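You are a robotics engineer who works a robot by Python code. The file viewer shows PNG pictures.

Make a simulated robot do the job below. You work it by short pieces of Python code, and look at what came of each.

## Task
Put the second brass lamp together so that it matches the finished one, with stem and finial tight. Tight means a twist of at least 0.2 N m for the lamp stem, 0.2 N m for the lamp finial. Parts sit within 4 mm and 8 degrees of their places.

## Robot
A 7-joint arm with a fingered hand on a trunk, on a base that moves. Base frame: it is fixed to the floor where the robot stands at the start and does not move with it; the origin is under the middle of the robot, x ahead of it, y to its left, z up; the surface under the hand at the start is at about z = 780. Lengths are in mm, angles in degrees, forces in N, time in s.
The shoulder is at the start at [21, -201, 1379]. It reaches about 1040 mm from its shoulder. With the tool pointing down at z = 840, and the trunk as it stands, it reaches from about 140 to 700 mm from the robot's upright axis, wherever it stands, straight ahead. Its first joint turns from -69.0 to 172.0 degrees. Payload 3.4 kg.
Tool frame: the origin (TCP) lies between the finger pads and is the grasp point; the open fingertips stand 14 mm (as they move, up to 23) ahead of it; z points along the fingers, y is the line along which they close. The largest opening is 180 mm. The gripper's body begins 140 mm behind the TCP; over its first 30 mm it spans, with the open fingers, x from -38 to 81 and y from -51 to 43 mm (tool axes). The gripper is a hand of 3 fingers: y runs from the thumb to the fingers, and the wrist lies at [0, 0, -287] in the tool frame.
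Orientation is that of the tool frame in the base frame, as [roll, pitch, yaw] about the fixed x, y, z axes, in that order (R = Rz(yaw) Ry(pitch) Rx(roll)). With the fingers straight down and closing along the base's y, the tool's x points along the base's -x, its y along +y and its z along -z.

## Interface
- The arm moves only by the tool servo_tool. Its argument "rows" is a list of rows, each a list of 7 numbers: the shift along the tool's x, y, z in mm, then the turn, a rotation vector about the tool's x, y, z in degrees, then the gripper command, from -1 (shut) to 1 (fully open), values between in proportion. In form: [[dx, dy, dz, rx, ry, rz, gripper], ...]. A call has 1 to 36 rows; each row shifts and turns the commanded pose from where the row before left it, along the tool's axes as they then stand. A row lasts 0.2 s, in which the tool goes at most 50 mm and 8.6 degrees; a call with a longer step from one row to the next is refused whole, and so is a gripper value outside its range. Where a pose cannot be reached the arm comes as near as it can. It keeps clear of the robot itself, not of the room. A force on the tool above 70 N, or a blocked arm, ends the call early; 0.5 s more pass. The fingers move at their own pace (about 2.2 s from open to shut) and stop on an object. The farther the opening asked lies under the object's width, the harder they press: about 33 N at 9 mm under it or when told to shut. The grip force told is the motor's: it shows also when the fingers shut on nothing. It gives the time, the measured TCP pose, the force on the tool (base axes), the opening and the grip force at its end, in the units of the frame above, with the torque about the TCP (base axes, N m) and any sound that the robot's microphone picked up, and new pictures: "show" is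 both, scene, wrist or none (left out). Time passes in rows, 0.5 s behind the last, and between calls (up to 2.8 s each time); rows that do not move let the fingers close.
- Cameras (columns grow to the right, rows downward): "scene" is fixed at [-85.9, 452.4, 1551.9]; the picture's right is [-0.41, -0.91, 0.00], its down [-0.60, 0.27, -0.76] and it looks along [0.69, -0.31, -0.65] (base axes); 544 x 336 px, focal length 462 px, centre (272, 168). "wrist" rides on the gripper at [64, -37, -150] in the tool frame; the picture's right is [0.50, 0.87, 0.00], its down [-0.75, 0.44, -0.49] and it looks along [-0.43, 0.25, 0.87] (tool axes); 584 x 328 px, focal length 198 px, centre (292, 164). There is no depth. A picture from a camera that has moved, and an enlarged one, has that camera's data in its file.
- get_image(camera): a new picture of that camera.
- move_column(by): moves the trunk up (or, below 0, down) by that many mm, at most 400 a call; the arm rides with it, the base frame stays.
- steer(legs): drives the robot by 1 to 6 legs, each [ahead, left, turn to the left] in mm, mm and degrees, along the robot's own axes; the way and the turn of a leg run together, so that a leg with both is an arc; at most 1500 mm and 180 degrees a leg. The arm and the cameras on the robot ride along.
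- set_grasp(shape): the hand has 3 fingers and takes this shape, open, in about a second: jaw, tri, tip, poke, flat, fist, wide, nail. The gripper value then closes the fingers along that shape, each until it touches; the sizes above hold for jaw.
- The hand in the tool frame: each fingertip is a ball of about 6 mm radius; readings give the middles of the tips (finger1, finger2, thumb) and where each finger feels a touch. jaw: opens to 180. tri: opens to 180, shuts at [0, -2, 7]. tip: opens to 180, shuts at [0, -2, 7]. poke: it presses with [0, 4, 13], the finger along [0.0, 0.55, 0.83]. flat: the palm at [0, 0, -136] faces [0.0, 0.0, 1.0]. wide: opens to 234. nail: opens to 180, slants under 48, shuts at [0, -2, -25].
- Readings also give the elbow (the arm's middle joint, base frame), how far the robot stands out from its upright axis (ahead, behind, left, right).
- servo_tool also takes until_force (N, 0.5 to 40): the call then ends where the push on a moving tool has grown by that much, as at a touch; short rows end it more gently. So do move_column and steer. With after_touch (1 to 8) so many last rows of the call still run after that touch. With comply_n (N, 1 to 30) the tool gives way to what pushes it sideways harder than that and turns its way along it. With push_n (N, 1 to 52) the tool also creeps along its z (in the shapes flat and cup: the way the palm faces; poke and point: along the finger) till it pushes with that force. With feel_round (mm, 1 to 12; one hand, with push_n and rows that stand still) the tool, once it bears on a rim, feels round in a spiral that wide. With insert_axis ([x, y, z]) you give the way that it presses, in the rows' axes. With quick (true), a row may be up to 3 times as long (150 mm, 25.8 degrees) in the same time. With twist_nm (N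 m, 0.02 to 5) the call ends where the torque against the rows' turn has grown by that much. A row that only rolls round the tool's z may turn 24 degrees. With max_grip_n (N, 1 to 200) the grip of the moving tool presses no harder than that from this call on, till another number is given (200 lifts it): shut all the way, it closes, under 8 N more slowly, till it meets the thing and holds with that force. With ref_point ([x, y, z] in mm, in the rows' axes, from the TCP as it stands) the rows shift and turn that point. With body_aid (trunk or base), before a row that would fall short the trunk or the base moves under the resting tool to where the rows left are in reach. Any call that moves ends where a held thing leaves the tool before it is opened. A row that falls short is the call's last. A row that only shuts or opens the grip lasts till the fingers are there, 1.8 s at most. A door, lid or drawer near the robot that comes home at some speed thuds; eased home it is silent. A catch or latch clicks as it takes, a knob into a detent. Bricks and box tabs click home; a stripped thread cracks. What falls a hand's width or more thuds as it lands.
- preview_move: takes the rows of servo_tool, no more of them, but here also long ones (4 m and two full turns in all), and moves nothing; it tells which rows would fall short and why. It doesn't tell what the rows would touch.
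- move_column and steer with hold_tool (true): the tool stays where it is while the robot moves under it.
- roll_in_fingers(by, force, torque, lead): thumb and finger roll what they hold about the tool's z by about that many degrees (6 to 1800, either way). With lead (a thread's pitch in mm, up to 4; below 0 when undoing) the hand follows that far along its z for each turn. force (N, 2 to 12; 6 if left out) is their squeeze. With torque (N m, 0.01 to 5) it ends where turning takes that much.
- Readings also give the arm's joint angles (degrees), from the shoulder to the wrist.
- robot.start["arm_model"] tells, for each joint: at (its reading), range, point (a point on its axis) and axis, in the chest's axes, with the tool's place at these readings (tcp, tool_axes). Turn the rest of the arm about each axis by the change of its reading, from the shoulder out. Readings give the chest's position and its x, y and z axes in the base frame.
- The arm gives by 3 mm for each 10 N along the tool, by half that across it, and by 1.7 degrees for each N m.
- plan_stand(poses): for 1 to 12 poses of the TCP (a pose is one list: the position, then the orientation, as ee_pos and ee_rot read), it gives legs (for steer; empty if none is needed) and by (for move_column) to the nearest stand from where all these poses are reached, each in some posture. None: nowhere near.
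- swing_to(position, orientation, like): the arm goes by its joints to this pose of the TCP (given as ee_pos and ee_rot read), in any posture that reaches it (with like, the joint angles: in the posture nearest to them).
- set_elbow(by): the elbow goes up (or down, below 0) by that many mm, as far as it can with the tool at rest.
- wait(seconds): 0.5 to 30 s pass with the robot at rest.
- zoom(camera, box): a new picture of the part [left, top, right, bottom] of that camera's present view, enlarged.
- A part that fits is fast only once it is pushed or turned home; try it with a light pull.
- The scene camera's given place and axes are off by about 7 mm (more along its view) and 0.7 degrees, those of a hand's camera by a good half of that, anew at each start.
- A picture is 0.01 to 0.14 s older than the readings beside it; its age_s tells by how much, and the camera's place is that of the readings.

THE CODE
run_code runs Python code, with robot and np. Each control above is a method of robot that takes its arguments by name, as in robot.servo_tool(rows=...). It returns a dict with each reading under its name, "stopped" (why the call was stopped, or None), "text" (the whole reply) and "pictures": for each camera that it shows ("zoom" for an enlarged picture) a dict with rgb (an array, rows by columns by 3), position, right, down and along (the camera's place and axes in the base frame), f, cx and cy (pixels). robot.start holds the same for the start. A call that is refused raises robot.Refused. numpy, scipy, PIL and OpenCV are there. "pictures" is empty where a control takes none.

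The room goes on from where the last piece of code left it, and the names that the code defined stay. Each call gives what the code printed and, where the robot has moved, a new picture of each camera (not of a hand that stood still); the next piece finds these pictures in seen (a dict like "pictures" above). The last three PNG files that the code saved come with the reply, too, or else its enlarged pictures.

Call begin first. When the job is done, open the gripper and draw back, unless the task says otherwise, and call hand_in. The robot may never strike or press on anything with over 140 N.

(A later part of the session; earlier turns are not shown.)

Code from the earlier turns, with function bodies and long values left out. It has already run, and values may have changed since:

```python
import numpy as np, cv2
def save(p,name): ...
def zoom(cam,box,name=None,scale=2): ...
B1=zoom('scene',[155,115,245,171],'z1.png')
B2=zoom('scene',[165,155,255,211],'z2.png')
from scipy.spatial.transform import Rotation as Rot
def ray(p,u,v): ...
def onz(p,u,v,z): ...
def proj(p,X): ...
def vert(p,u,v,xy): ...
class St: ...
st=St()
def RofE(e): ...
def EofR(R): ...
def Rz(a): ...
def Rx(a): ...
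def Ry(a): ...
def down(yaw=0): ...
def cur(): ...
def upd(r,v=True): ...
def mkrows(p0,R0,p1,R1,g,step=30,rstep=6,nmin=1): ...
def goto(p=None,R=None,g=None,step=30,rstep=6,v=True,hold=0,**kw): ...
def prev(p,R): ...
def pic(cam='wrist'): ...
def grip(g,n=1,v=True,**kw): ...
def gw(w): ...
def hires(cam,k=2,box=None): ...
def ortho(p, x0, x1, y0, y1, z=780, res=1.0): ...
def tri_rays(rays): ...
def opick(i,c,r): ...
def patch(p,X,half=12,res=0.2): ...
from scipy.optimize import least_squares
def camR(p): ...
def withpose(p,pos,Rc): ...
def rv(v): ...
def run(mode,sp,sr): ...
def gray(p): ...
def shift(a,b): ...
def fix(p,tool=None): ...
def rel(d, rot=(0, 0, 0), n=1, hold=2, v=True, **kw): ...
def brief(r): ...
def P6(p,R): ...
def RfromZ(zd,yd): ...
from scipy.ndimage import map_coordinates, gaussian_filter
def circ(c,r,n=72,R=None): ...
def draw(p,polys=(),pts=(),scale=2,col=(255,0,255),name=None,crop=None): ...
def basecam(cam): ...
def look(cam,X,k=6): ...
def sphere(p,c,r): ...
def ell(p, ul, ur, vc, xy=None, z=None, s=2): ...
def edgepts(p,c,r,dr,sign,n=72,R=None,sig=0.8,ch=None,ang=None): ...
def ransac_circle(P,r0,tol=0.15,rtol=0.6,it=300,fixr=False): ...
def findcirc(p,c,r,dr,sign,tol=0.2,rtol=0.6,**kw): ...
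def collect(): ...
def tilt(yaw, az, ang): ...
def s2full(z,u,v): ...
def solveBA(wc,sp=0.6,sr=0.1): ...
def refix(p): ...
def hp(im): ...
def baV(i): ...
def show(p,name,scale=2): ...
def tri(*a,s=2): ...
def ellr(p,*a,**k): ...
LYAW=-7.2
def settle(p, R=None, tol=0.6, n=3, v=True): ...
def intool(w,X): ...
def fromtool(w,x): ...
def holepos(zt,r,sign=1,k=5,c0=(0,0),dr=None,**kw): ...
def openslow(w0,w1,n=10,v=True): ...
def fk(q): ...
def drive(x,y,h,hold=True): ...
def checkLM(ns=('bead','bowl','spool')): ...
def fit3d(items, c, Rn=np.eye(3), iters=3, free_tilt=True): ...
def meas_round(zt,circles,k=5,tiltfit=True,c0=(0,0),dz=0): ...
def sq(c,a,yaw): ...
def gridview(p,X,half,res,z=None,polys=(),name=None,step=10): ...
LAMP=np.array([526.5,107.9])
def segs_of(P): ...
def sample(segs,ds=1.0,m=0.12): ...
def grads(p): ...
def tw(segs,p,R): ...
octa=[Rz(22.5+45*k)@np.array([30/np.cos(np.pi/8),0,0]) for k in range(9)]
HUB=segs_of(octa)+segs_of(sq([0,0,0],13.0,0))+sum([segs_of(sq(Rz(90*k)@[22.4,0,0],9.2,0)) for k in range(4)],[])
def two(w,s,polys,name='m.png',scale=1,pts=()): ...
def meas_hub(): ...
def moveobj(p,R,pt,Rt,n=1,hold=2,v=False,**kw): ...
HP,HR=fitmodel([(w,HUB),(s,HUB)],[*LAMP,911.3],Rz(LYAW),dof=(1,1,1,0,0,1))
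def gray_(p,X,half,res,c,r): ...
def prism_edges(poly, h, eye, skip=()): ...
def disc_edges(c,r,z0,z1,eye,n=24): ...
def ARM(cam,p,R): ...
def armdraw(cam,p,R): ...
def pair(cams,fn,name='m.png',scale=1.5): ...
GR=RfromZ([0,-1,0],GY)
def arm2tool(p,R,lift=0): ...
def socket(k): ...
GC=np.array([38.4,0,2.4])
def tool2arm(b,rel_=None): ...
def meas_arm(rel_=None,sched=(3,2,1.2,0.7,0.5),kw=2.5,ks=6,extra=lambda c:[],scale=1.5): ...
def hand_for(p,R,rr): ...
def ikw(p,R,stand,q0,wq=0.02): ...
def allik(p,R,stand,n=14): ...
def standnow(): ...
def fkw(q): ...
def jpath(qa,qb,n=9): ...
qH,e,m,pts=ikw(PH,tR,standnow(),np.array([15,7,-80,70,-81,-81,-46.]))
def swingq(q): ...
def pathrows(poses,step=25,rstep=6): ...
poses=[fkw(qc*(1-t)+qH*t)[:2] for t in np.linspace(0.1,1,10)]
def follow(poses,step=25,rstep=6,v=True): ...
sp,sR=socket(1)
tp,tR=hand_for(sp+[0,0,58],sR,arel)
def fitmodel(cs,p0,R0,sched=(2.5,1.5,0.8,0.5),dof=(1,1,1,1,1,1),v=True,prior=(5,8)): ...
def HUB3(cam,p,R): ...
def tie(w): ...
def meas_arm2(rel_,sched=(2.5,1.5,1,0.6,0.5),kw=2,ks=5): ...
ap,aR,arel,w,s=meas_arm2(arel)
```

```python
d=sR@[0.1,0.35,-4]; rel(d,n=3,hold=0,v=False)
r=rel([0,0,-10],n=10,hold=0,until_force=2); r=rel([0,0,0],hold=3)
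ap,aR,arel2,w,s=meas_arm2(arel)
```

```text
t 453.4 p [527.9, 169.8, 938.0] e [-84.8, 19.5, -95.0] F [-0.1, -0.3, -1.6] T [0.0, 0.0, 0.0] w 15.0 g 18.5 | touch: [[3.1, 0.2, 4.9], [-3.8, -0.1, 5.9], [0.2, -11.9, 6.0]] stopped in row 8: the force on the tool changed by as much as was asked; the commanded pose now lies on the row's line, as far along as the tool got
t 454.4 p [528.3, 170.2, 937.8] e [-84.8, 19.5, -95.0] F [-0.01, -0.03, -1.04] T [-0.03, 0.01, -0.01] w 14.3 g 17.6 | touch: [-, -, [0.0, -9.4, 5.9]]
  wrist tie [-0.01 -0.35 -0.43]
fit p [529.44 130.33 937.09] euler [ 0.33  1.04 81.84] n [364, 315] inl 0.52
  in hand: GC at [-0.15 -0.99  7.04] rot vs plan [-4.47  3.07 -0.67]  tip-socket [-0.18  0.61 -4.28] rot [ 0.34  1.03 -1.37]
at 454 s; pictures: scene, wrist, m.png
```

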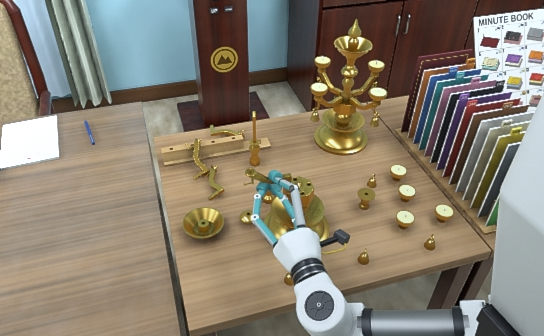

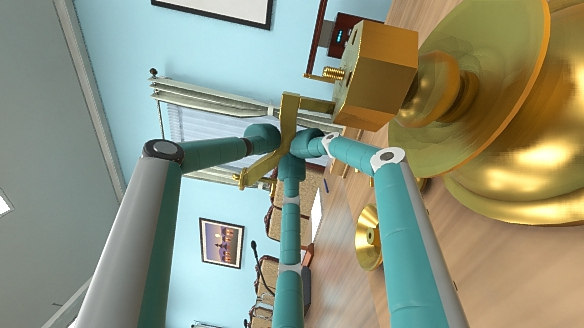

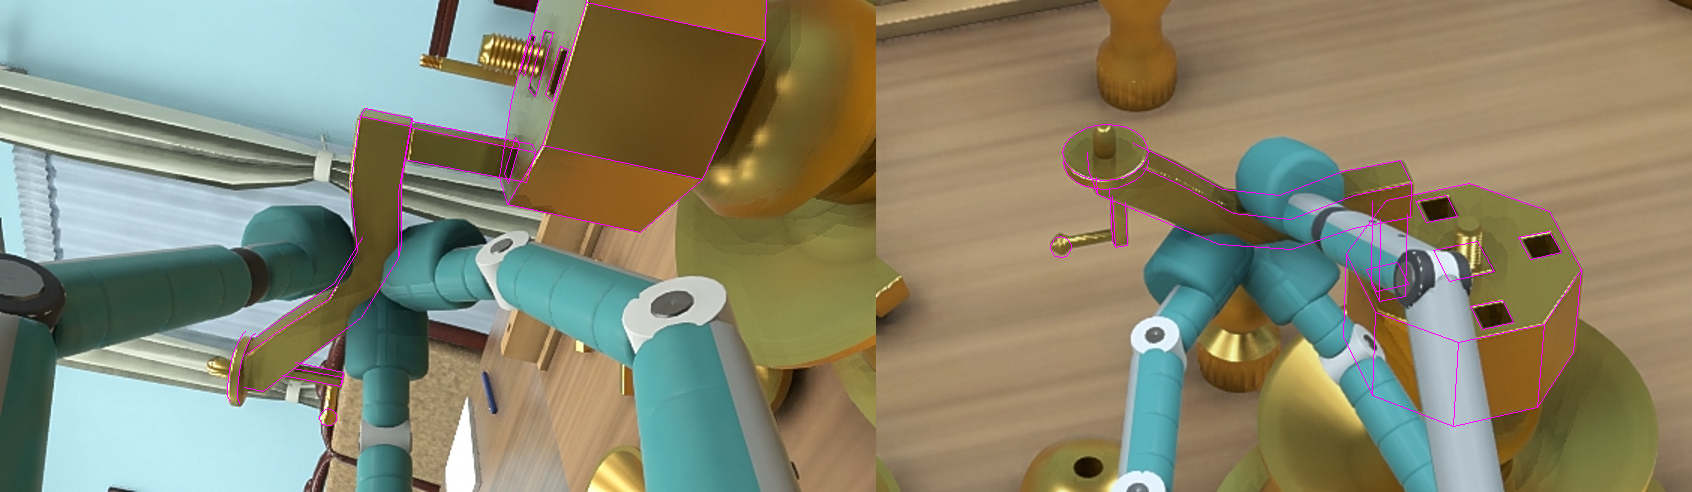

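```python
r=rel([0,0,-12],n=10,hold=0,until_force=4); r=rel([0,0,0],hold=3); print(r['fingertips'])
ap,aR,arel2,w,s=meas_arm2(arel2)
```

```text
t 456.9 p [528.1, 169.7, 926.7] e [-84.7, 19.5, -94.9] F [-1.2, 1.2, -0.3] T [-0.05, 0.0, 0.02] w 14.2 g 17.1 | touch: [-, -, [-0.9, -9.8, 6.3]]
t 457.8 p [528.2, 169.6, 926.4] e [-84.8, 19.5, -95.0] F [-0.13, 0.5, -0.55] T [0.01, 0.02, 0.02] w 14.2 g 18.3 | touch: [-, -, [-0.4, -9.9, 5.1]]
[[3.9, 5.1, 4.4], [-3.6, 4.4, 4.9], [0.0, -13.3, 5.4]]
  wrist tie [-0.28 -0.09  0.17]
fit p [529.74 130.23 925.48] euler [-0.15  1.45 82.66] n [339, 322] inl 0.56
  in hand: GC at [-0.18 -0.68  7.47] rot vs plan [-4.29  2.11 -1.05]  tip-socket [ -0.47   0.04 -15.88] rot [-0.15  1.45 -0.54]
at 458 s; pictures: scene, wrist, m.png
```

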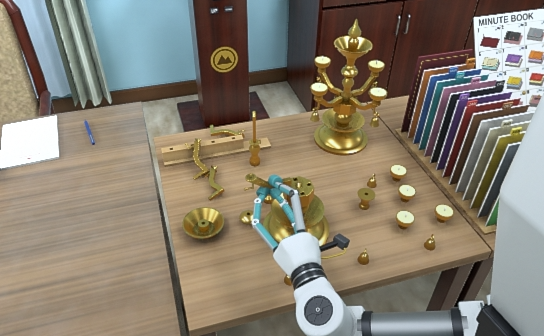

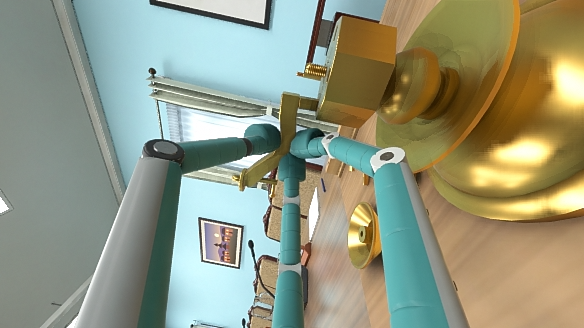

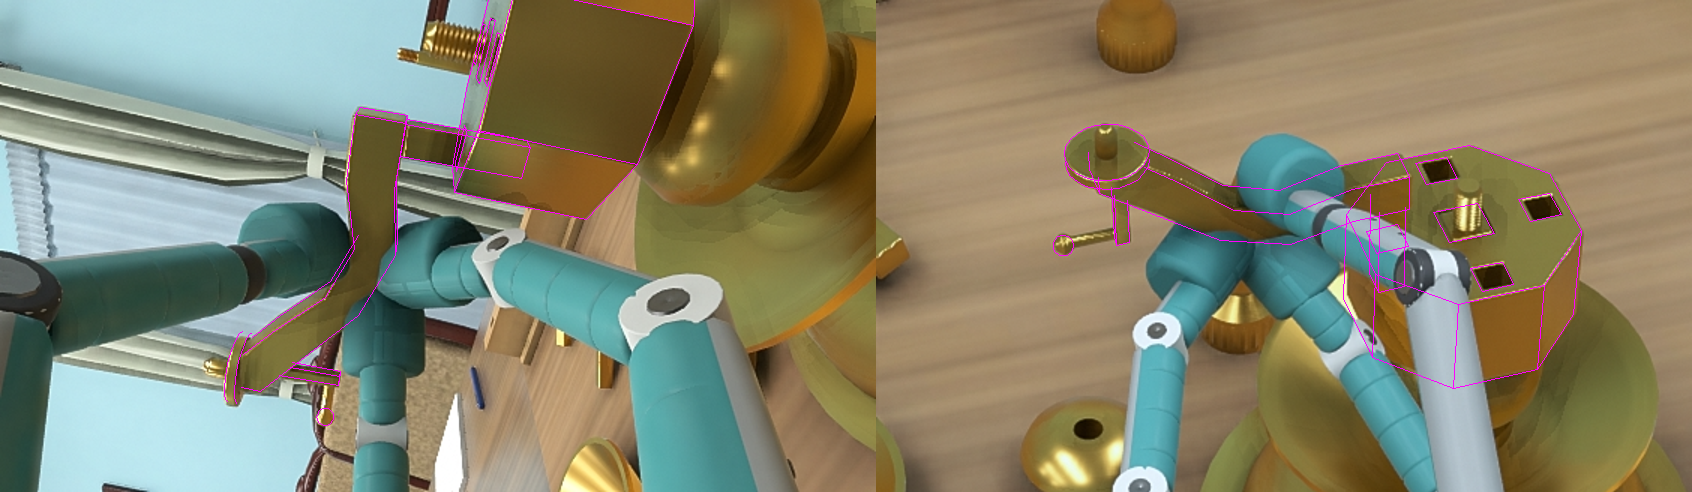

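```python
r=rel([0,0,-16],n=12,hold=0,until_force=4); r=rel([0,0,0],hold=3); print(r['fingertips'])
ap,aR,arel2,w,s=meas_arm2(arel2)
```

```text
t 459.6 p [528.8, 169.1, 921.4] e [-84.7, 19.5, -94.9] F [-0.3, 0.8, 2.5] T [-0.06, -0.03, 0.0] w 14.3 g 17.4 | touch: [-, -, [0.0, -10.0, 5.7]] stopped in row 7: the force on the tool changed by as much as was asked; the commanded pose now lies on the row's line, as far along as the tool got
t 460.5 p [528.8, 169.0, 921.3] e [-84.7, 19.5, -95.0] F [0.32, 0.83, 1.79] T [-0.03, -0.03, 0.02] w 14.3 g 18.1 | touch: [-, -, [-0.2, -9.4, 6.6]]
[[3.9, 5.1, 4.4], [-3.6, 5.1, 6.3], [-0.8, -14.3, 6.1]]
  wrist tie [-0.54  0.01  1.28]
fit p [529.8  130.25 922.2 ] euler [-0.11  1.74 82.42] n [345, 308] inl 0.6
  in hand: GC at [-0.22 -0.65  7.47] rot vs plan [-4.36  2.34 -1.35]  tip-socket [ -0.59   0.01 -19.15] rot [-0.1   1.74 -0.78]
at 461 s; pictures: scene, wrist, m.png
```

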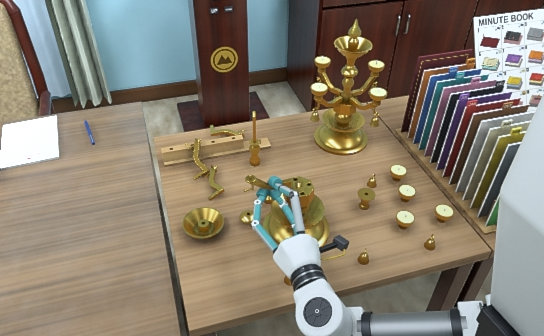

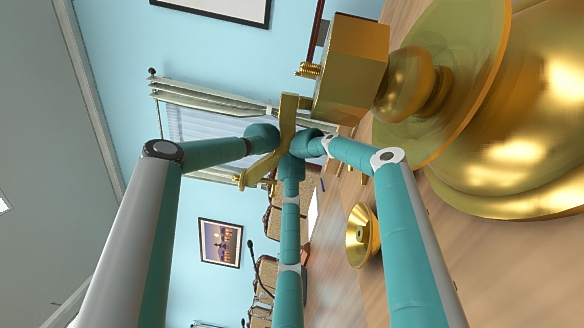

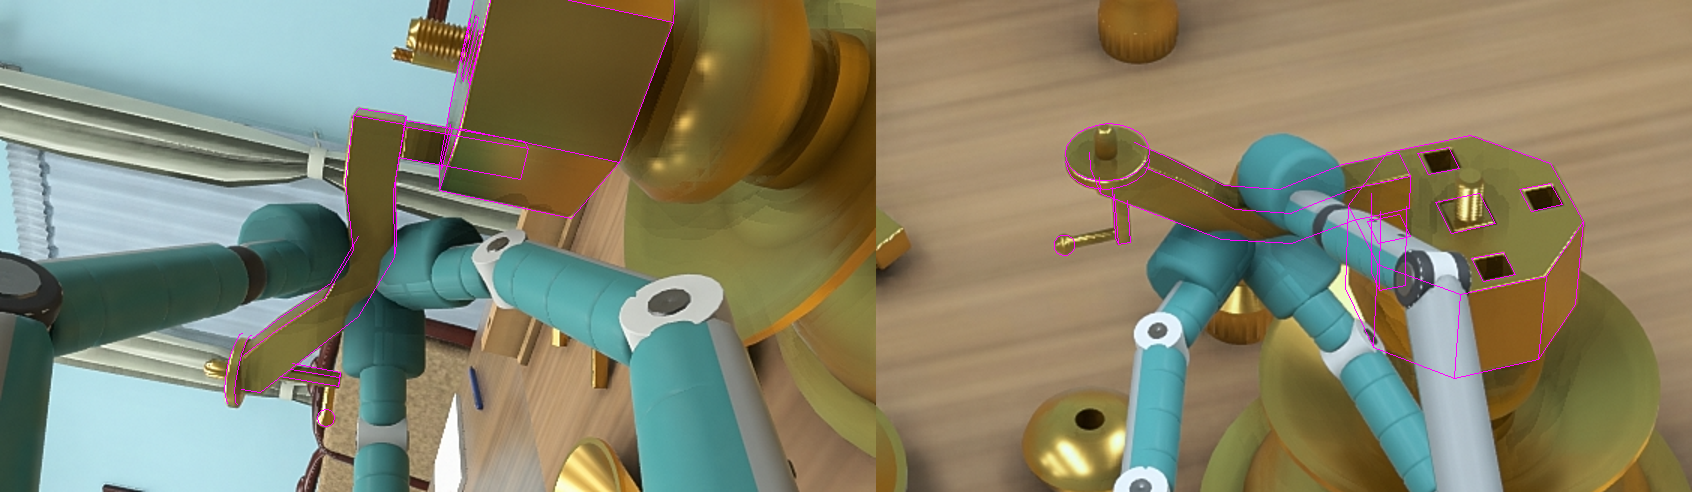

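```python
r=grip(-1,4,max_grip_n=33); print(r['fingertips'])
ap,aR,arel2,w,s=meas_arm2(arel2)
moveobj(ap,aR,[sp[0],sp[1],ap[2]],sR@Ry(-0.7),v=True)
r=rel([0,0,-13],n=12,hold=0,until_force=4); r=rel([0,0,0],hold=3); print(r['fingertips'])
ap,aR,arel2,w,s=meas_arm2(arel2)
```

```text
t 461.4 p [528.9, 169.0, 921.4] e [-84.7, 19.5, -94.9] F [-0.18, 1.09, 1.9] T [-0.02, -0.02, -0.03] w 14.5 g 33.8 | touch: [-, -, [0.3, -10.2, 4.9]]
[[3.7, 5.1, 5.7], [-2.7, 5.0, 5.2], [-0.3, -12.6, 5.4]]
  wrist tie [-0.37  0.15  1.27]
fit p [529.65 130.53 922.  ] euler [-0.42  2.09 82.73] n [346, 311] inl 0.57
  in hand: GC at [-0.02 -0.22  6.84] rot vs plan [-4.15  2.02 -1.69]  tip-socket [ -0.52   0.02 -19.35] rot [-0.41  2.09 -0.47]
t 462.3 p [528.8, 168.3, 923.5] e [-85.3, 22.1, -94.5] F [0.18, 0.69, -0.52] T [-0.02, -0.01, 0.05] w 14.6 g 32.9 | touch: [-, -, [-0.3, -9.3, 4.5]]
t 465.6 p [528.4, 168.9, 912.2] e [-85.2, 22.1, -94.5] F [-0.2, 1.0, 2.1] T [-0.02, 0.02, 0.02] w 14.6 g 32.9 | touch: [-, -, [-0.9, -9.9, 5.8]] stopped in row 12: the force on the tool changed by as much as was asked; the commanded pose now lies on the row's line, as far along as the tool got
t 466.4 p [528.4, 168.9, 912.2] e [-85.2, 22.1, -94.5] F [0.45, 1.0, 2.09] T [-0.07, 0.03, 0.02] w 14.6 g 33.0 | touch: [-, -, [0.1, -9.7, 4.5]]
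[[3.7, 5.1, 5.7], [-3.3, 6.1, 5.3], [0.3, -12.1, 5.1]]
  wrist tie [-0.18 -0.19  0.14]
fit p [529.93 129.41 911.74] euler [-1.74  1.55 82.25] n [313, 300] inl 0.54
  in hand: GC at [ 0.58 -0.55  7.34] rot vs plan [-2.06  2.24 -3.8 ]  tip-socket [ -1.32  -1.07 -29.61] rot [-1.72  1.57 -0.93]
at 466 s; pictures: scene, wrist, m.png
```

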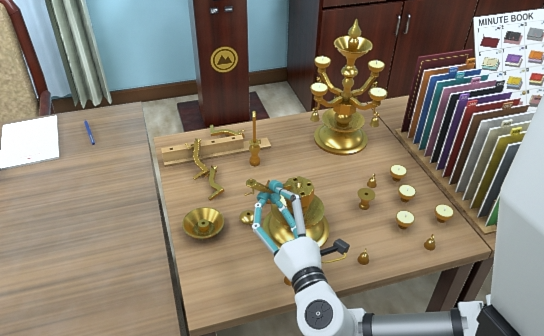

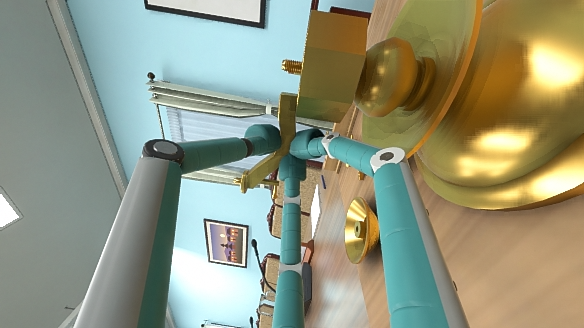

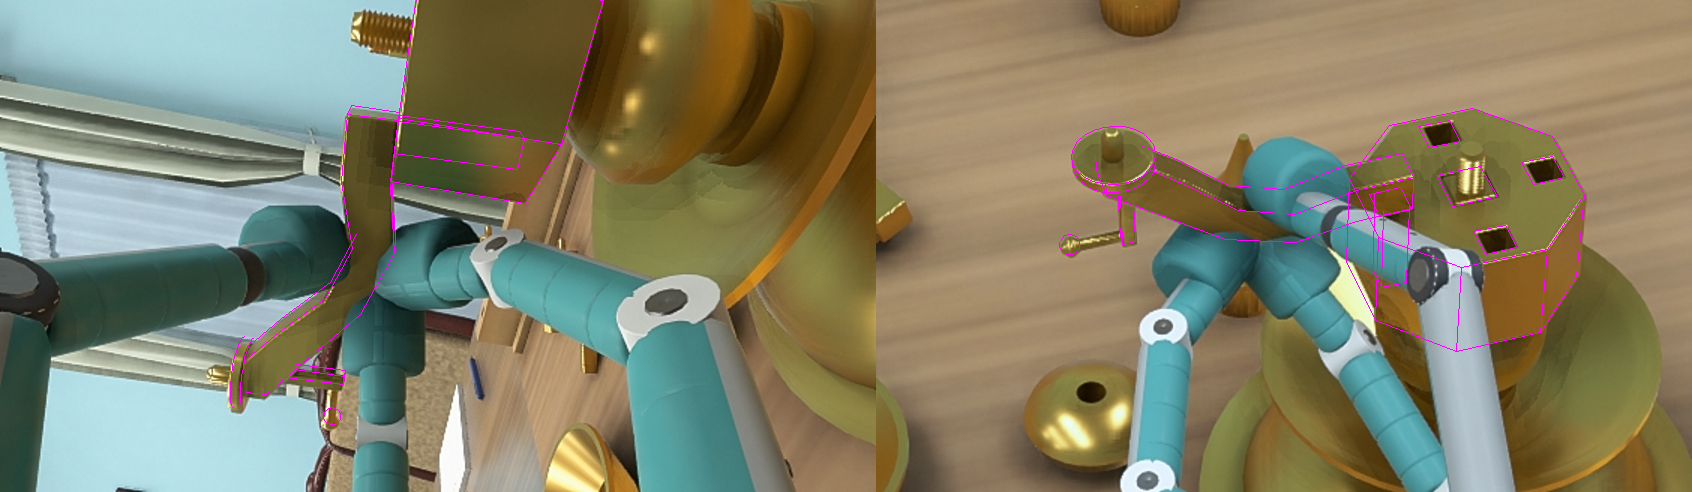

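```python
def release_back(dist=70):
    rel([0,0,0.7],v=False); openslow(8,26,7)
    R=cur()[1]; r=rel(-R[:,2]*20,n=6,hold=0,until_force=4); r=rel(-R[:,2]*(dist-20),n=4); return r
release_back()
rel([0,0,50],n=3)
w=tie(look('wrist',sp+sR@[30,0,10],2)); s=look('scene',sp+sR@[30,0,10],5)
p,R=fitmodel([(w,ARM),(s,ARM)],sp,sR,prior=(2,3)); pair([w,s],lambda c:armdraw(c,p,R)+tw(HUB3(c,HP,HR),HP,HR)); print(sR.T@(p-sp),Rot.from_matrix(sR.T@R).as_rotvec(degrees=True))
```

```text
t 469.2 p [528.3, 168.2, 913.2] e [-85.1, 21.9, -94.5] F [0.15, 0.58, 0.59] T [0.02, -0.02, -0.02] w 22.9 g 0.1 | touch: [-, -, [0.2, -9.1, 4.9]]
t 471.0 p [509.1, 170.3, 911.0] e [-85.1, 22.0, -94.5] F [-0.9, 0.4, -0.1] T [-0.02, -0.02, 0.06] w 27.4 g 0.1 | 
t 473.0 p [458.8, 177.2, 907.6] e [-85.2, 21.9, -94.5] F [-0.16, -0.02, -0.2] T [0.0, 0.02, -0.01] w 27.5 g 0.0 | 
t 474.1 p [460.0, 177.9, 957.8] e [-85.3, 22.0, -94.5] F [0.36, -0.25, 0.37] T [0.01, 0.03, 0.03] w 27.5 g 0.0 | 
  wrist tie [ 0.    0.25 -0.64]
fit p [529.93 129.53 911.67] euler [ 0.32  1.08 82.56] n [242, 343] inl 0.59
[-0.37 -0.16  0.5 ] [ 0.32  1.08 -0.65]
at 474 s; pictures: scene, wrist, m.png
```

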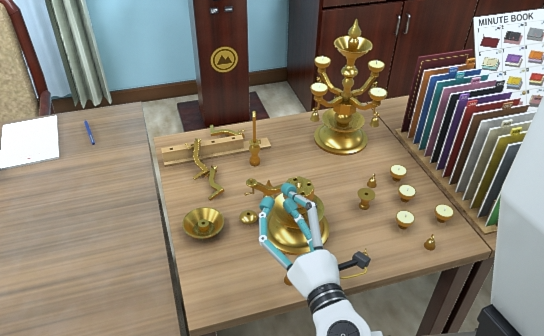

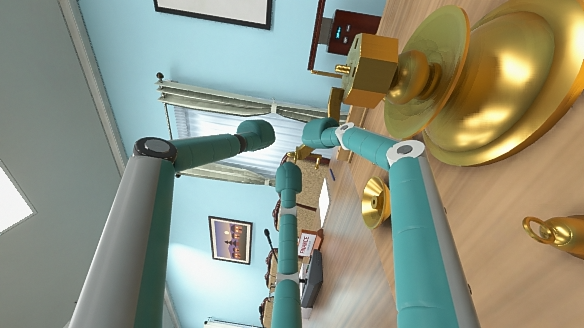

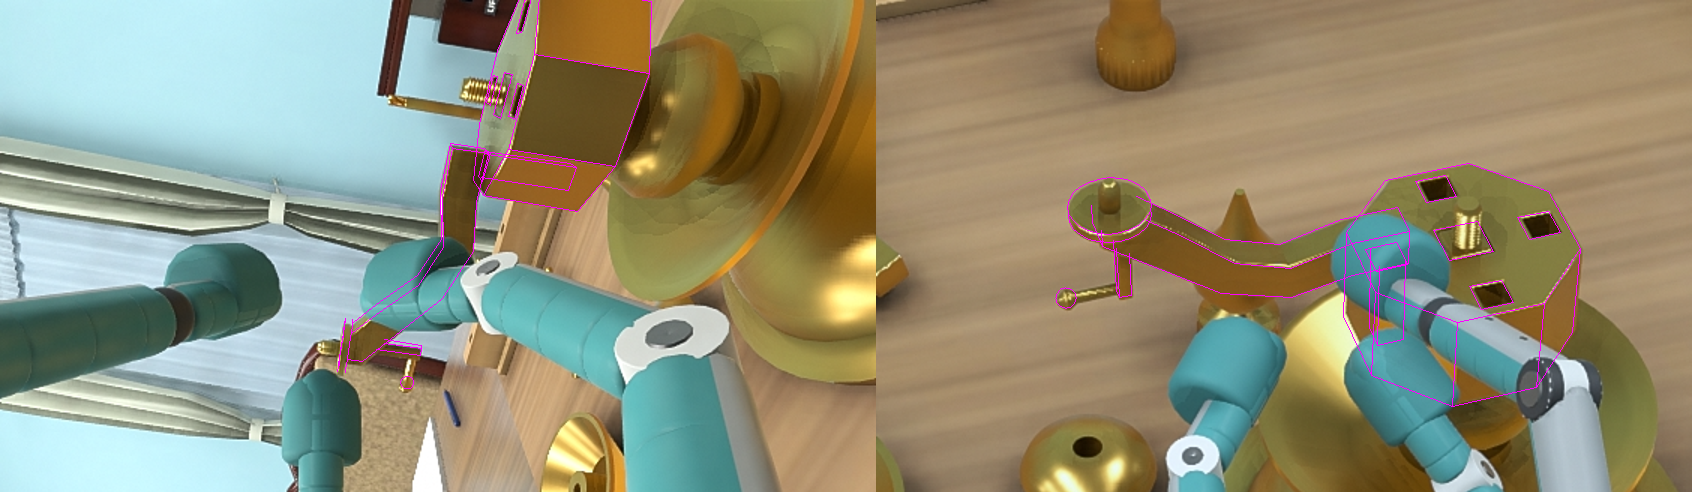

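```python
QD=np.array([76.1,11.4,-78.2,92.2,-103.6,99.5,105.5]); QH=qH.copy()
FWD=[fkw(QD*(1-t)+QH*t)[:2] for t in np.linspace(0,1,15)]
goto([460,190,1070],step=25,v=False)
follow(FWD[::-1])
```

```text
[511.5, 370.2, 1169.2] [21.9, 6.3, -71.6, 93.9, -88.4, -38.7, -33.8] [189.1, -125.5, 1023.8]  
[402.5, 489.9, 1150.5] [51.5, 10.2, -88.2, 93.9, -69.7, -1.5, 2.0] [333.9, -146.7, 1140.8]  
[383.1, 380.5, 1042.6] [103.4, 3.4, -128.9, 97.4, -36.7, 16.1, 42.4] [413.8, -107.7, 1441.2]  
[448.5, 192.4, 1058.0] [125.9, -4.5, -140.5, 95.6, -43.7, 45.3, 90.1] [360.9, -60.5, 1581.9]  
t 487.7 p [448.5, 192.4, 1058.0] e [-179.7, -0.5, -117.3] F [-0.9, -0.6, -0.8] T [-0.02, 0.02, -0.02] w 27.8 g 0.1 |
at 488 s; pictures: scene, wrist
```

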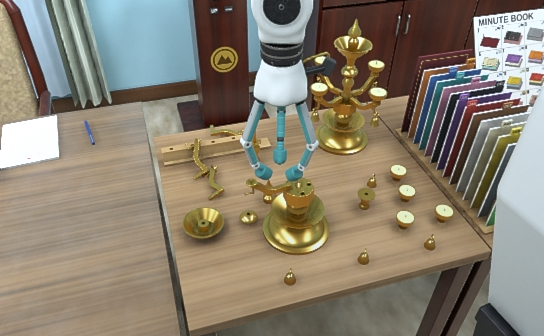

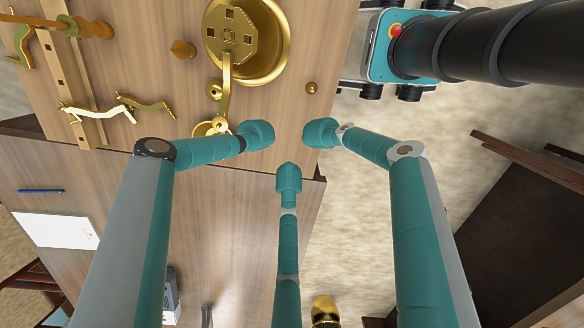

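```python
r=upd(robot.set_elbow(by=-220)); print(r['joint angles'],r['elbow'])
def meas_hub2(p0,R0,v=True,dof=(1,1,1,1,1,1)):
    w=look('wrist',p0,3); s=look('scene',np.array(p0)-[0,0,12],6)
    p,R=fitmodel([(w,HUB3),(s,HUB3)],p0,R0,prior=(2,2),dof=dof,v=v); two(w,s,tw(HUB,p,R),scale=1.5); return p,R,w
def hub_grab(yaw):
    goto([*HP[:2],1020],down(yaw),g=gw(74),v=False)
    goto([*HP[:2],935],down(yaw),step=15,hold=2,v=False); settle([*HP[:2],935],down(yaw))
    p,R,w=meas_hub2(HP,HR,dof=(1,1,1,0,0,1))
    r=goto([*p[:2],909],down(yaw),step=4,until_force=3); settle([*p[:2],909],down(yaw))
    r=grip(-1,5,max_grip_n=30)
hub_grab(233)
r=rel([0,0,36],n=14,hold=0,until_force=14); r=rel([0,0,0],hold=3)
hp_,hR,w=meas_hub2(HP+[0,0,35],HR)
```

```text
t 489.7 p [448.2, 191.2, 1057.0] e [-179.7, -0.4, -117.2] F [-0.8, 0.4, -0.1] T [0.0, -0.02, 0.0] w 27.8 g 0.1 | 
[92.6, 11.8, -94.3, 92.3, -88.1, 86.7, 107.7] [418.6, -158.6, 1371.0]
tcp [526.94 107.5  934.7 ] err [0.23 0.17 0.3 ]
fit p [526.81 107.17 911.57] euler [ 0.    0.   -6.99] n [516, 465] inl 0.74
t 501.1 p [528.2, 108.5, 909.6] e [180.0, -0.1, 52.7] F [-1.0, -0.8, 0.2] T [0.03, 0.0, -0.04] w 73.9 g 0.1 | 
tcp [526.44 105.87 909.11] err [ 0.37  1.3  -0.11]
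t 505.0 p [526.9, 107.5, 908.5] e [-179.9, 0.2, 52.7] F [-0.2, 0.83, 0.24] T [-0.05, -0.1, -0.04] w 58.8 g 29.4 | touch: [[27.3, 16.2, 6.3], [-24.7, 14.5, 7.2], [-1.2, -30.7, 5.6]]
t 508.5 p [525.9, 107.1, 945.6] e [-179.9, 0.4, 52.5] F [0.5, 0.8, -8.9] T [-0.07, 0.06, 0.0] w 57.9 g 30.0 | touch: [[25.7, 17.9, 6.4], [-26.7, 14.8, 7.0], [-1.2, -30.2, 5.8]]
t 509.4 p [525.9, 107.1, 945.7] e [-179.9, 0.4, 52.5] F [0.29, 0.29, -7.99] T [-0.08, 0.04, -0.02] w 57.7 g 29.8 | touch: [[25.7, 17.8, 5.9], [-27.0, 15.9, 6.5], [-0.4, -29.9, 6.0]]
fit p [526.52 105.07 946.9 ] euler [ 0.21  0.66 -7.74] n [413, 415] inl 0.72
at 509 s; pictures: scene, wrist, m.png
```

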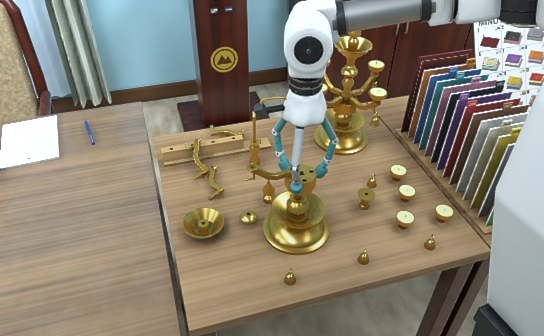

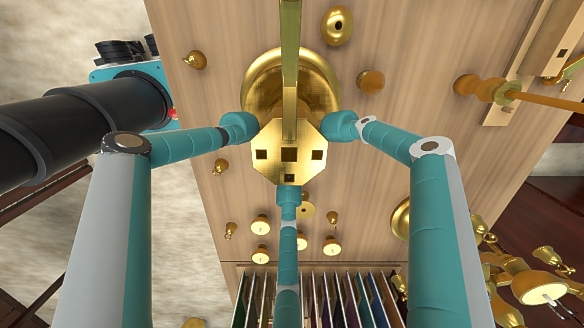

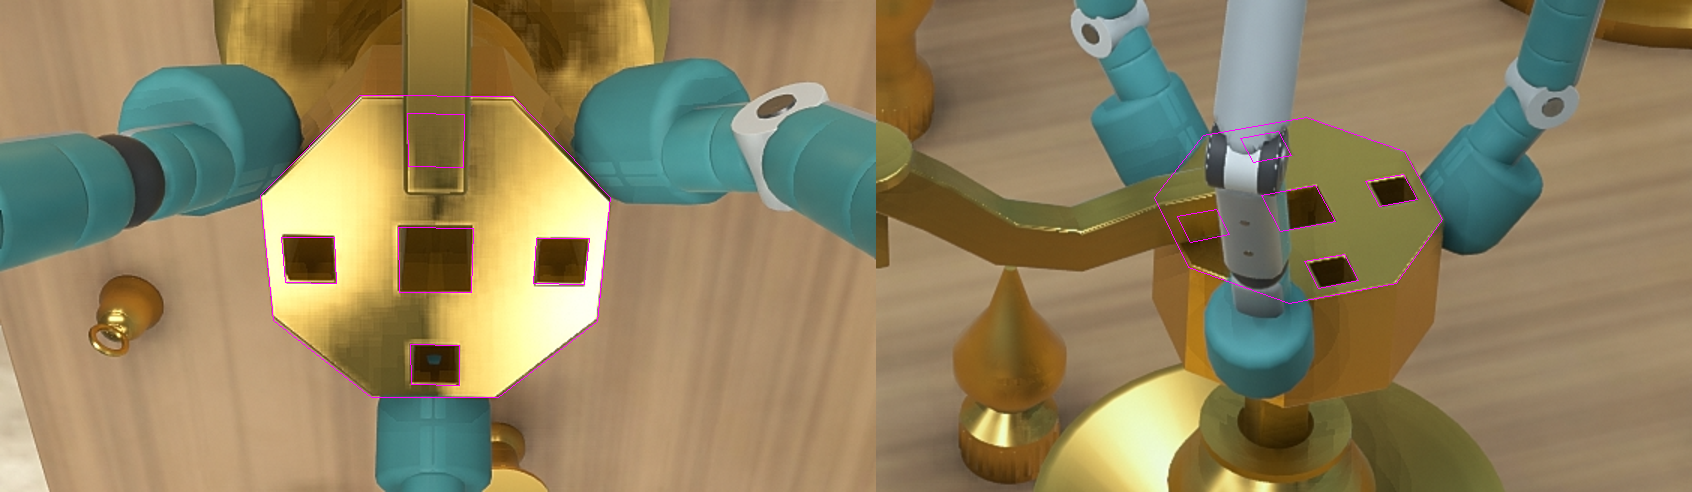

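```python
def hub_turn(hp_,hR,ang=-90):
    moveobj(hp_,hR,[*LAMP,949],Rz(LYAW),n=2)
    b=basecam('wrist'); c=np.array([*LAMP,949]); t=b['tcp']; R=cur()[1]; p0=cur()[0]
    poses=[(p0+(Rz(a)@(t-c)+c-t),Rz(a)@R) for a in np.linspace(0,ang,7)[1:]]
    follow(poses,rstep=5,v=False)
    hp_,hR,w=meas_hub2([*LAMP,949],Rz(LYAW))
    for k in range(4):
        bot=hp_-32*hR[:,2]; e=LAMP-bot[:2]; er=Rot.from_matrix(Rz(LYAW)@hR.T).as_rotvec(degrees=True); print(e,er)
        if np.linalg.norm(e)<0.6 and np.abs(er).max()<1: break
        moveobj(bot,hR,[*(bot[:2]+0.8*e),bot[2]],rv(er*0.7)@hR)
        hp_,hR,w=meas_hub2([*LAMP,hp_[2]],Rz(LYAW))
    r=rel([0,0,-12],n=12,hold=0,until_force=4); r=rel([0,0,0],hold=3)
    return hp_,hR
hp_,hR=hub_turn(hp_,hR)
```

```text
t 516.3 p [528.7, 106.9, 947.1] e [179.4, -0.3, -36.6] F [0.3, -0.6, -8.4] T [0.03, 0.1, -0.01] w 56.6 g 30.3 | touch: [[25.6, 19.4, 7.1], [-27.5, 17.5, 6.8], [-0.9, -28.7, 6.0]]
fit p [526.68 105.67 948.51] euler [-0.18  0.18 -6.15] n [404, 404] inl 0.58
[-0.07  2.32] [ 0.16 -0.2  -1.05]
fit p [525.74 107.5  949.11] euler [-0.68 -0.14 -7.5 ] n [410, 433] inl 0.75
[0.73 0.79] [0.7  0.05 0.3 ]
fit p [526.14 107.92 948.78] euler [-0.07 -0.05 -8.02] n [417, 428] inl 0.78
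[0.34 0.02] [0.07 0.04 0.82]
t 521.8 p [529.3, 109.5, 935.8] e [179.9, -0.3, -37.0] F [0.5, 0.1, -8.2] T [-0.02, 0.01, 0.0] w 56.6 g 29.7 | touch: [[27.0, 18.8, 6.9], [-26.2, 16.6, 6.9], [-0.8, -28.7, 6.2]]
t 523.3 p [529.3, 109.5, 935.8] e [180.0, -0.3, -37.0] F [1.69, -0.28, -7.62] T [0.0, 0.03, -0.04] w 56.7 g 30.2 | touch: [[26.6, 18.3, 7.5], [-26.8, 17.3, 6.9], [-1.1, -28.7, 5.4]]
at 523 s; pictures: scene, wrist, m.png
```

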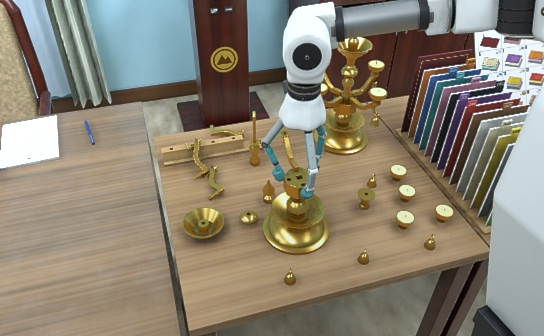

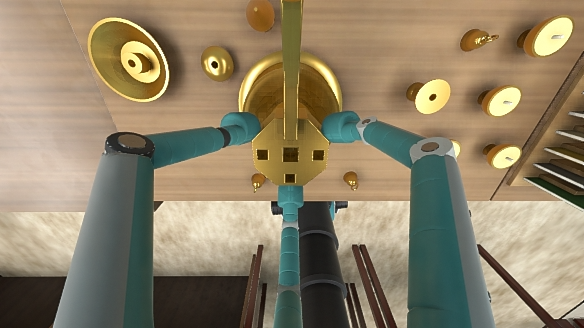

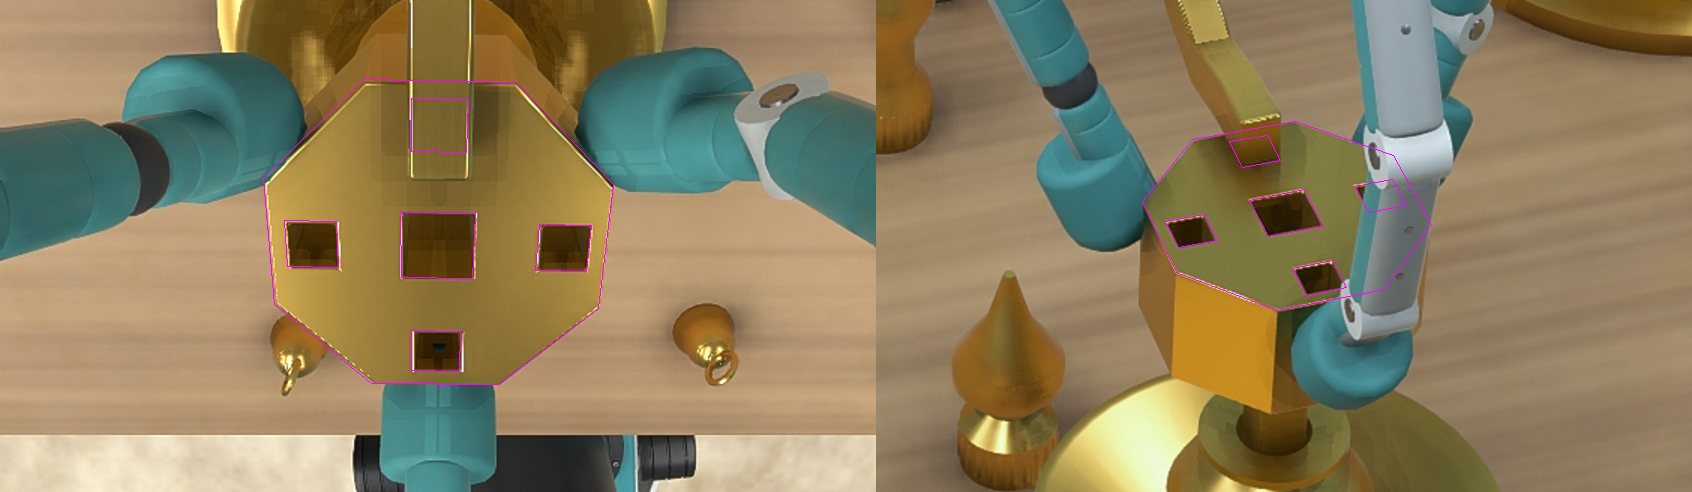

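```python
def hub_down():
    global HP,HR
    F=st.last['mean force']; rel([0.4*F[0],0.4*F[1],0],v=False)
    r=goto([*cur()[0][:2],908],step=1.8,until_force=7); r=rel([0,0,0],hold=3)
    if cur()[0][2]>911.5: print('NOT DOWN'); return False
    openslow(54,74,6); goto([*cur()[0][:2],990],step=15,hold=2)
    HP,HR,w=meas_hub2([*LAMP,911.3],Rz(LYAW),dof=(1,1,1,0,0,1)); return True
if hub_down():
    goto([540,200,1030],down(143),g=gw(90),v=False)
    drive(30,90,35); drive(190,90,35)
    goto([740,250,1000],down(143),v=False)
    goto([770,240,900],down(143),hold=2); print(st.last['elbow'])
    C1=look('wrist',[780,245,800],1.6); gridview(C1,[780,245,800],100,0.2,name='z1.png')
```

```text
t 528.4 p [528.2, 108.8, 909.8] e [180.0, -0.3, -37.0] F [-0.1, -1.1, -3.2] T [0.01, 0.06, -0.01] w 56.8 g 29.3 | touch: [[25.9, 19.4, 7.4], [-27.0, 18.7, 6.5], [-1.1, -29.5, 5.9]]
t 529.8 p [528.2, 108.8, 909.8] e [180.0, -0.3, -37.0] F [0.13, -0.9, -2.87] T [0.01, 0.06, 0.03] w 56.8 g 30.0 | touch: [[26.4, 19.5, 7.3], [-26.8, 18.1, 7.4], [-0.9, -28.0, 6.4]]
t 532.4 p [527.9, 109.1, 910.1] e [-179.9, -0.4, -37.1] F [0.13, -0.39, -1.45] T [0.0, 0.01, 0.0] w 74.0 g 0.0 | 
t 534.1 p [529.3, 107.3, 987.1] e [-179.9, -0.4, -37.1] F [0.06, 0.03, 0.14] T [0.0, 0.01, 0.02] w 74.0 g 0.2 | 
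fit p [526.05 107.41 912.42] euler [ 0.    0.   -8.08] n [509, 609] inl 0.59
t 541.5 p [541.0, 203.0, 1031.0] e [179.7, 0.4, -36.9] F [0.2, -0.5, 0.2] T [-0.02, -0.02, 0.03] w 88.7 g 0.0 | 
[30.0, 86.0, 35.3] [83.7, 52.7, -90.1, 101.9, -94.7, 85.8, 31.5] [537.8, -152.0, 1348.5] [586.0, 276.0, 267.0, 566.0]
t 545.6 p [541.8, 202.8, 1030.7] e [179.7, 0.4, -37.0] F [-1.4, -0.4, -0.1] T [-0.01, 0.01, 0.01] w 88.7 g 0.1 | 
[189.1, 86.9, 35.2] [81.8, 47.1, -90.7, 123.8, -98.2, 87.5, 59.1] [701.9, -113.8, 1339.6] [462.0, 287.0, 260.0, 534.0]
t 548.9 p [771.0, 241.1, 898.4] e [179.9, -0.2, -37.1] F [0.48, 0.43, -0.08] T [0.0, -0.02, 0.01] w 88.7 g 0.1 | 
[699.7, -90.3, 1291.8]
at 549 s; pictures: scene, wrist, m.png, z1.png
```

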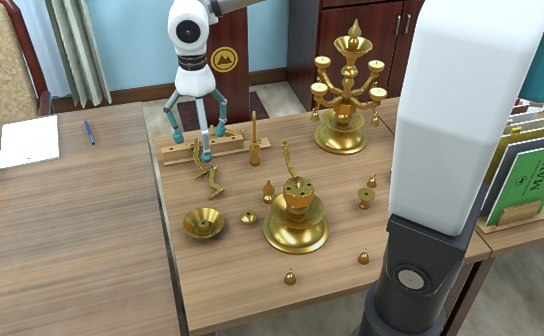

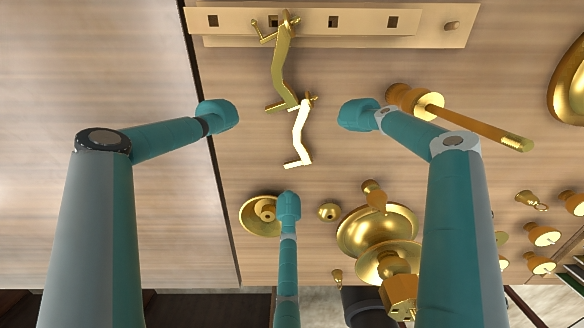

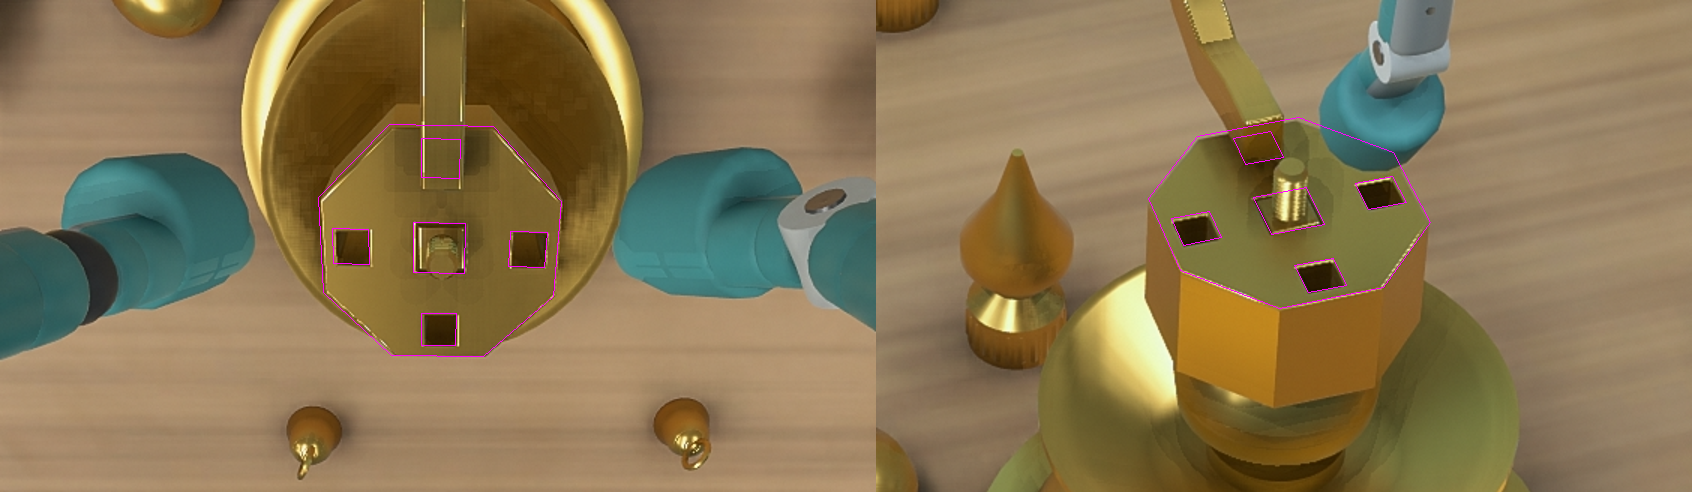

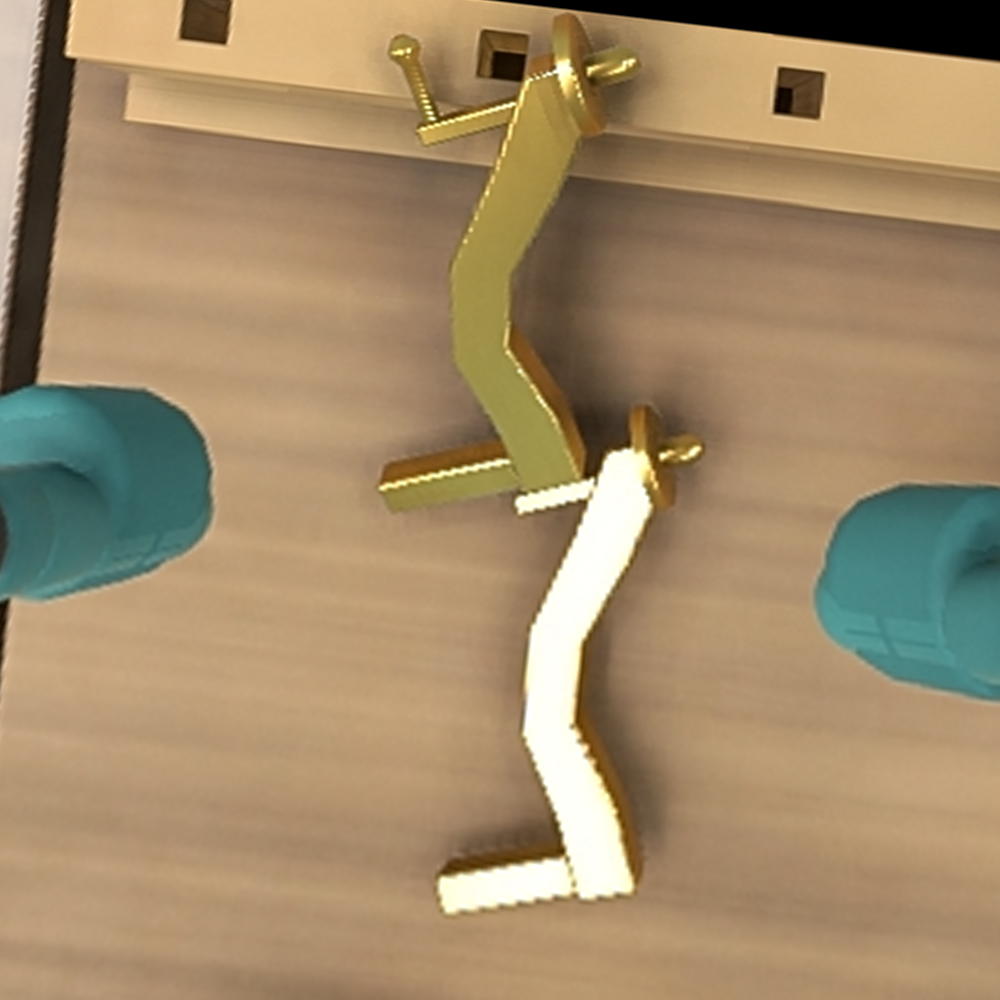

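```python
MP=dict(ib=(-4.3,5,0),it=(-4.3,5,12),bv=(29.3,5,-3.2),tv=(29.5,5,7.7),b3=(49,5,3.8),ob=(81.3,5,29.9),pe=(0,3.75,-30.2),knob=(90.8,0,9.4),pin=(77.6,0,48.2))
def kabsch(A,B):
    A=np.array(A,float);B=np.array(B,float);a,b=A.mean(0),B.mean(0);R=Rot.align_vectors(B-b,A-a)[0].as_matrix();p=b-R@a;print('kabsch res',np.linalg.norm(A@R.T+p-B,axis=1).round(1));return p,R
fB1,fB2=fix(B1),fix(B2)
def G(c,r): return gray_(C1,[780,245,800],100,.2,c,r)
def Sr(z,u,v): return ray(z,u/2,v/2)
dB=dict(pe=(G(385,500),Sr(fB2,351,276)),bv=(G(455,362),Sr(fB2,375,95)),tv=(G(506,348),Sr(fB2,415,68)),b3=(G(451,270),Sr(fB1,464,492)),ob=(G(527,77),Sr(fB1,474,320)),knob=(G(404,48),Sr(fB1,374,346)),pin=(G(638,62),Sr(fB1,558,293)))
dC=dict(pe=(G(442,895),Sr(fB2,528,518)),ib=(G(580,897),Sr(fB2,667,443)),it=(G(635,890),Sr(fB2,706,402)),bv=(G(523,735),Sr(fB2,558,373)),tv=(G(578,725),Sr(fB2,601,333)),ob=(G(607,455),Sr(fB2,545,172)))
sB=look('scene',[780,245,800],5)
PO={}
for n,d in (('B',dB),('C',dC)):
    p,R=kabsch([MP[k] for k in d],[tri_rays(v)[0] for v in d.values()]); PO[n]=fitmodel([(C1,ARM),(fB1,ARM),(fB2,ARM)],p,R,sched=(1.5,1,0.6,.5),prior=(2,3))
pair([C1,sB],lambda c:armdraw(c,*PO['B'])+armdraw(c,*PO['C']),scale=1.7)
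for n in PO:
    tp,tR=arm2tool(*PO[n],lift=-1); print(n,tp,EofR(tR),tR[:,2]); prev(tp-tR[:,2]*40,tR); prev(tp,tR)
```

```text
kabsch res [0.3 0.7 0.6 0.3 1.  0.3 0.7]
fit p [785.99 240.19 791.14] euler [ 74.75 -23.04  19.77] n [477, 359, 314] inl 0.55
kabsch res [0.7 1.3 0.7 0.6 1.5 0.7]
fit p [701.56 228.72 790.16] euler [76.77  5.78 14.9 ] n [488, 44, 499] inl 0.56
B [817.12 250.59 812.08] [-173.98   26.78  178.07] [ 0.44 -0.12 -0.89]
every row is in reach
fingertips at the last pose, as now bent (base frame): [[766.0, 280.0, 820.0], [844.0, 278.0, 860.0], [799.0, 204.0, 847.0]]
every row is in reach
fingertips at the last pose, as now bent (base frame): [[784.0, 276.0, 785.0], [862.0, 273.0, 825.0], [817.0, 199.0, 812.0]]
C [739.35 237.78 792.66] [-165.61   -0.96  175.45] [-0.04 -0.25 -0.97]
every row is in reach
fingertips at the last pose, as now bent (base frame): [[699.0, 273.0, 820.0], [787.0, 266.0, 819.0], [738.0, 196.0, 838.0]]
every row is in reach
fingertips at the last pose, as now bent (base frame): [[698.0, 263.0, 781.0], [785.0, 256.0, 780.0], [736.0, 186.0, 799.0]]
at 549 s; pictures: scene, wrist, m.png
```

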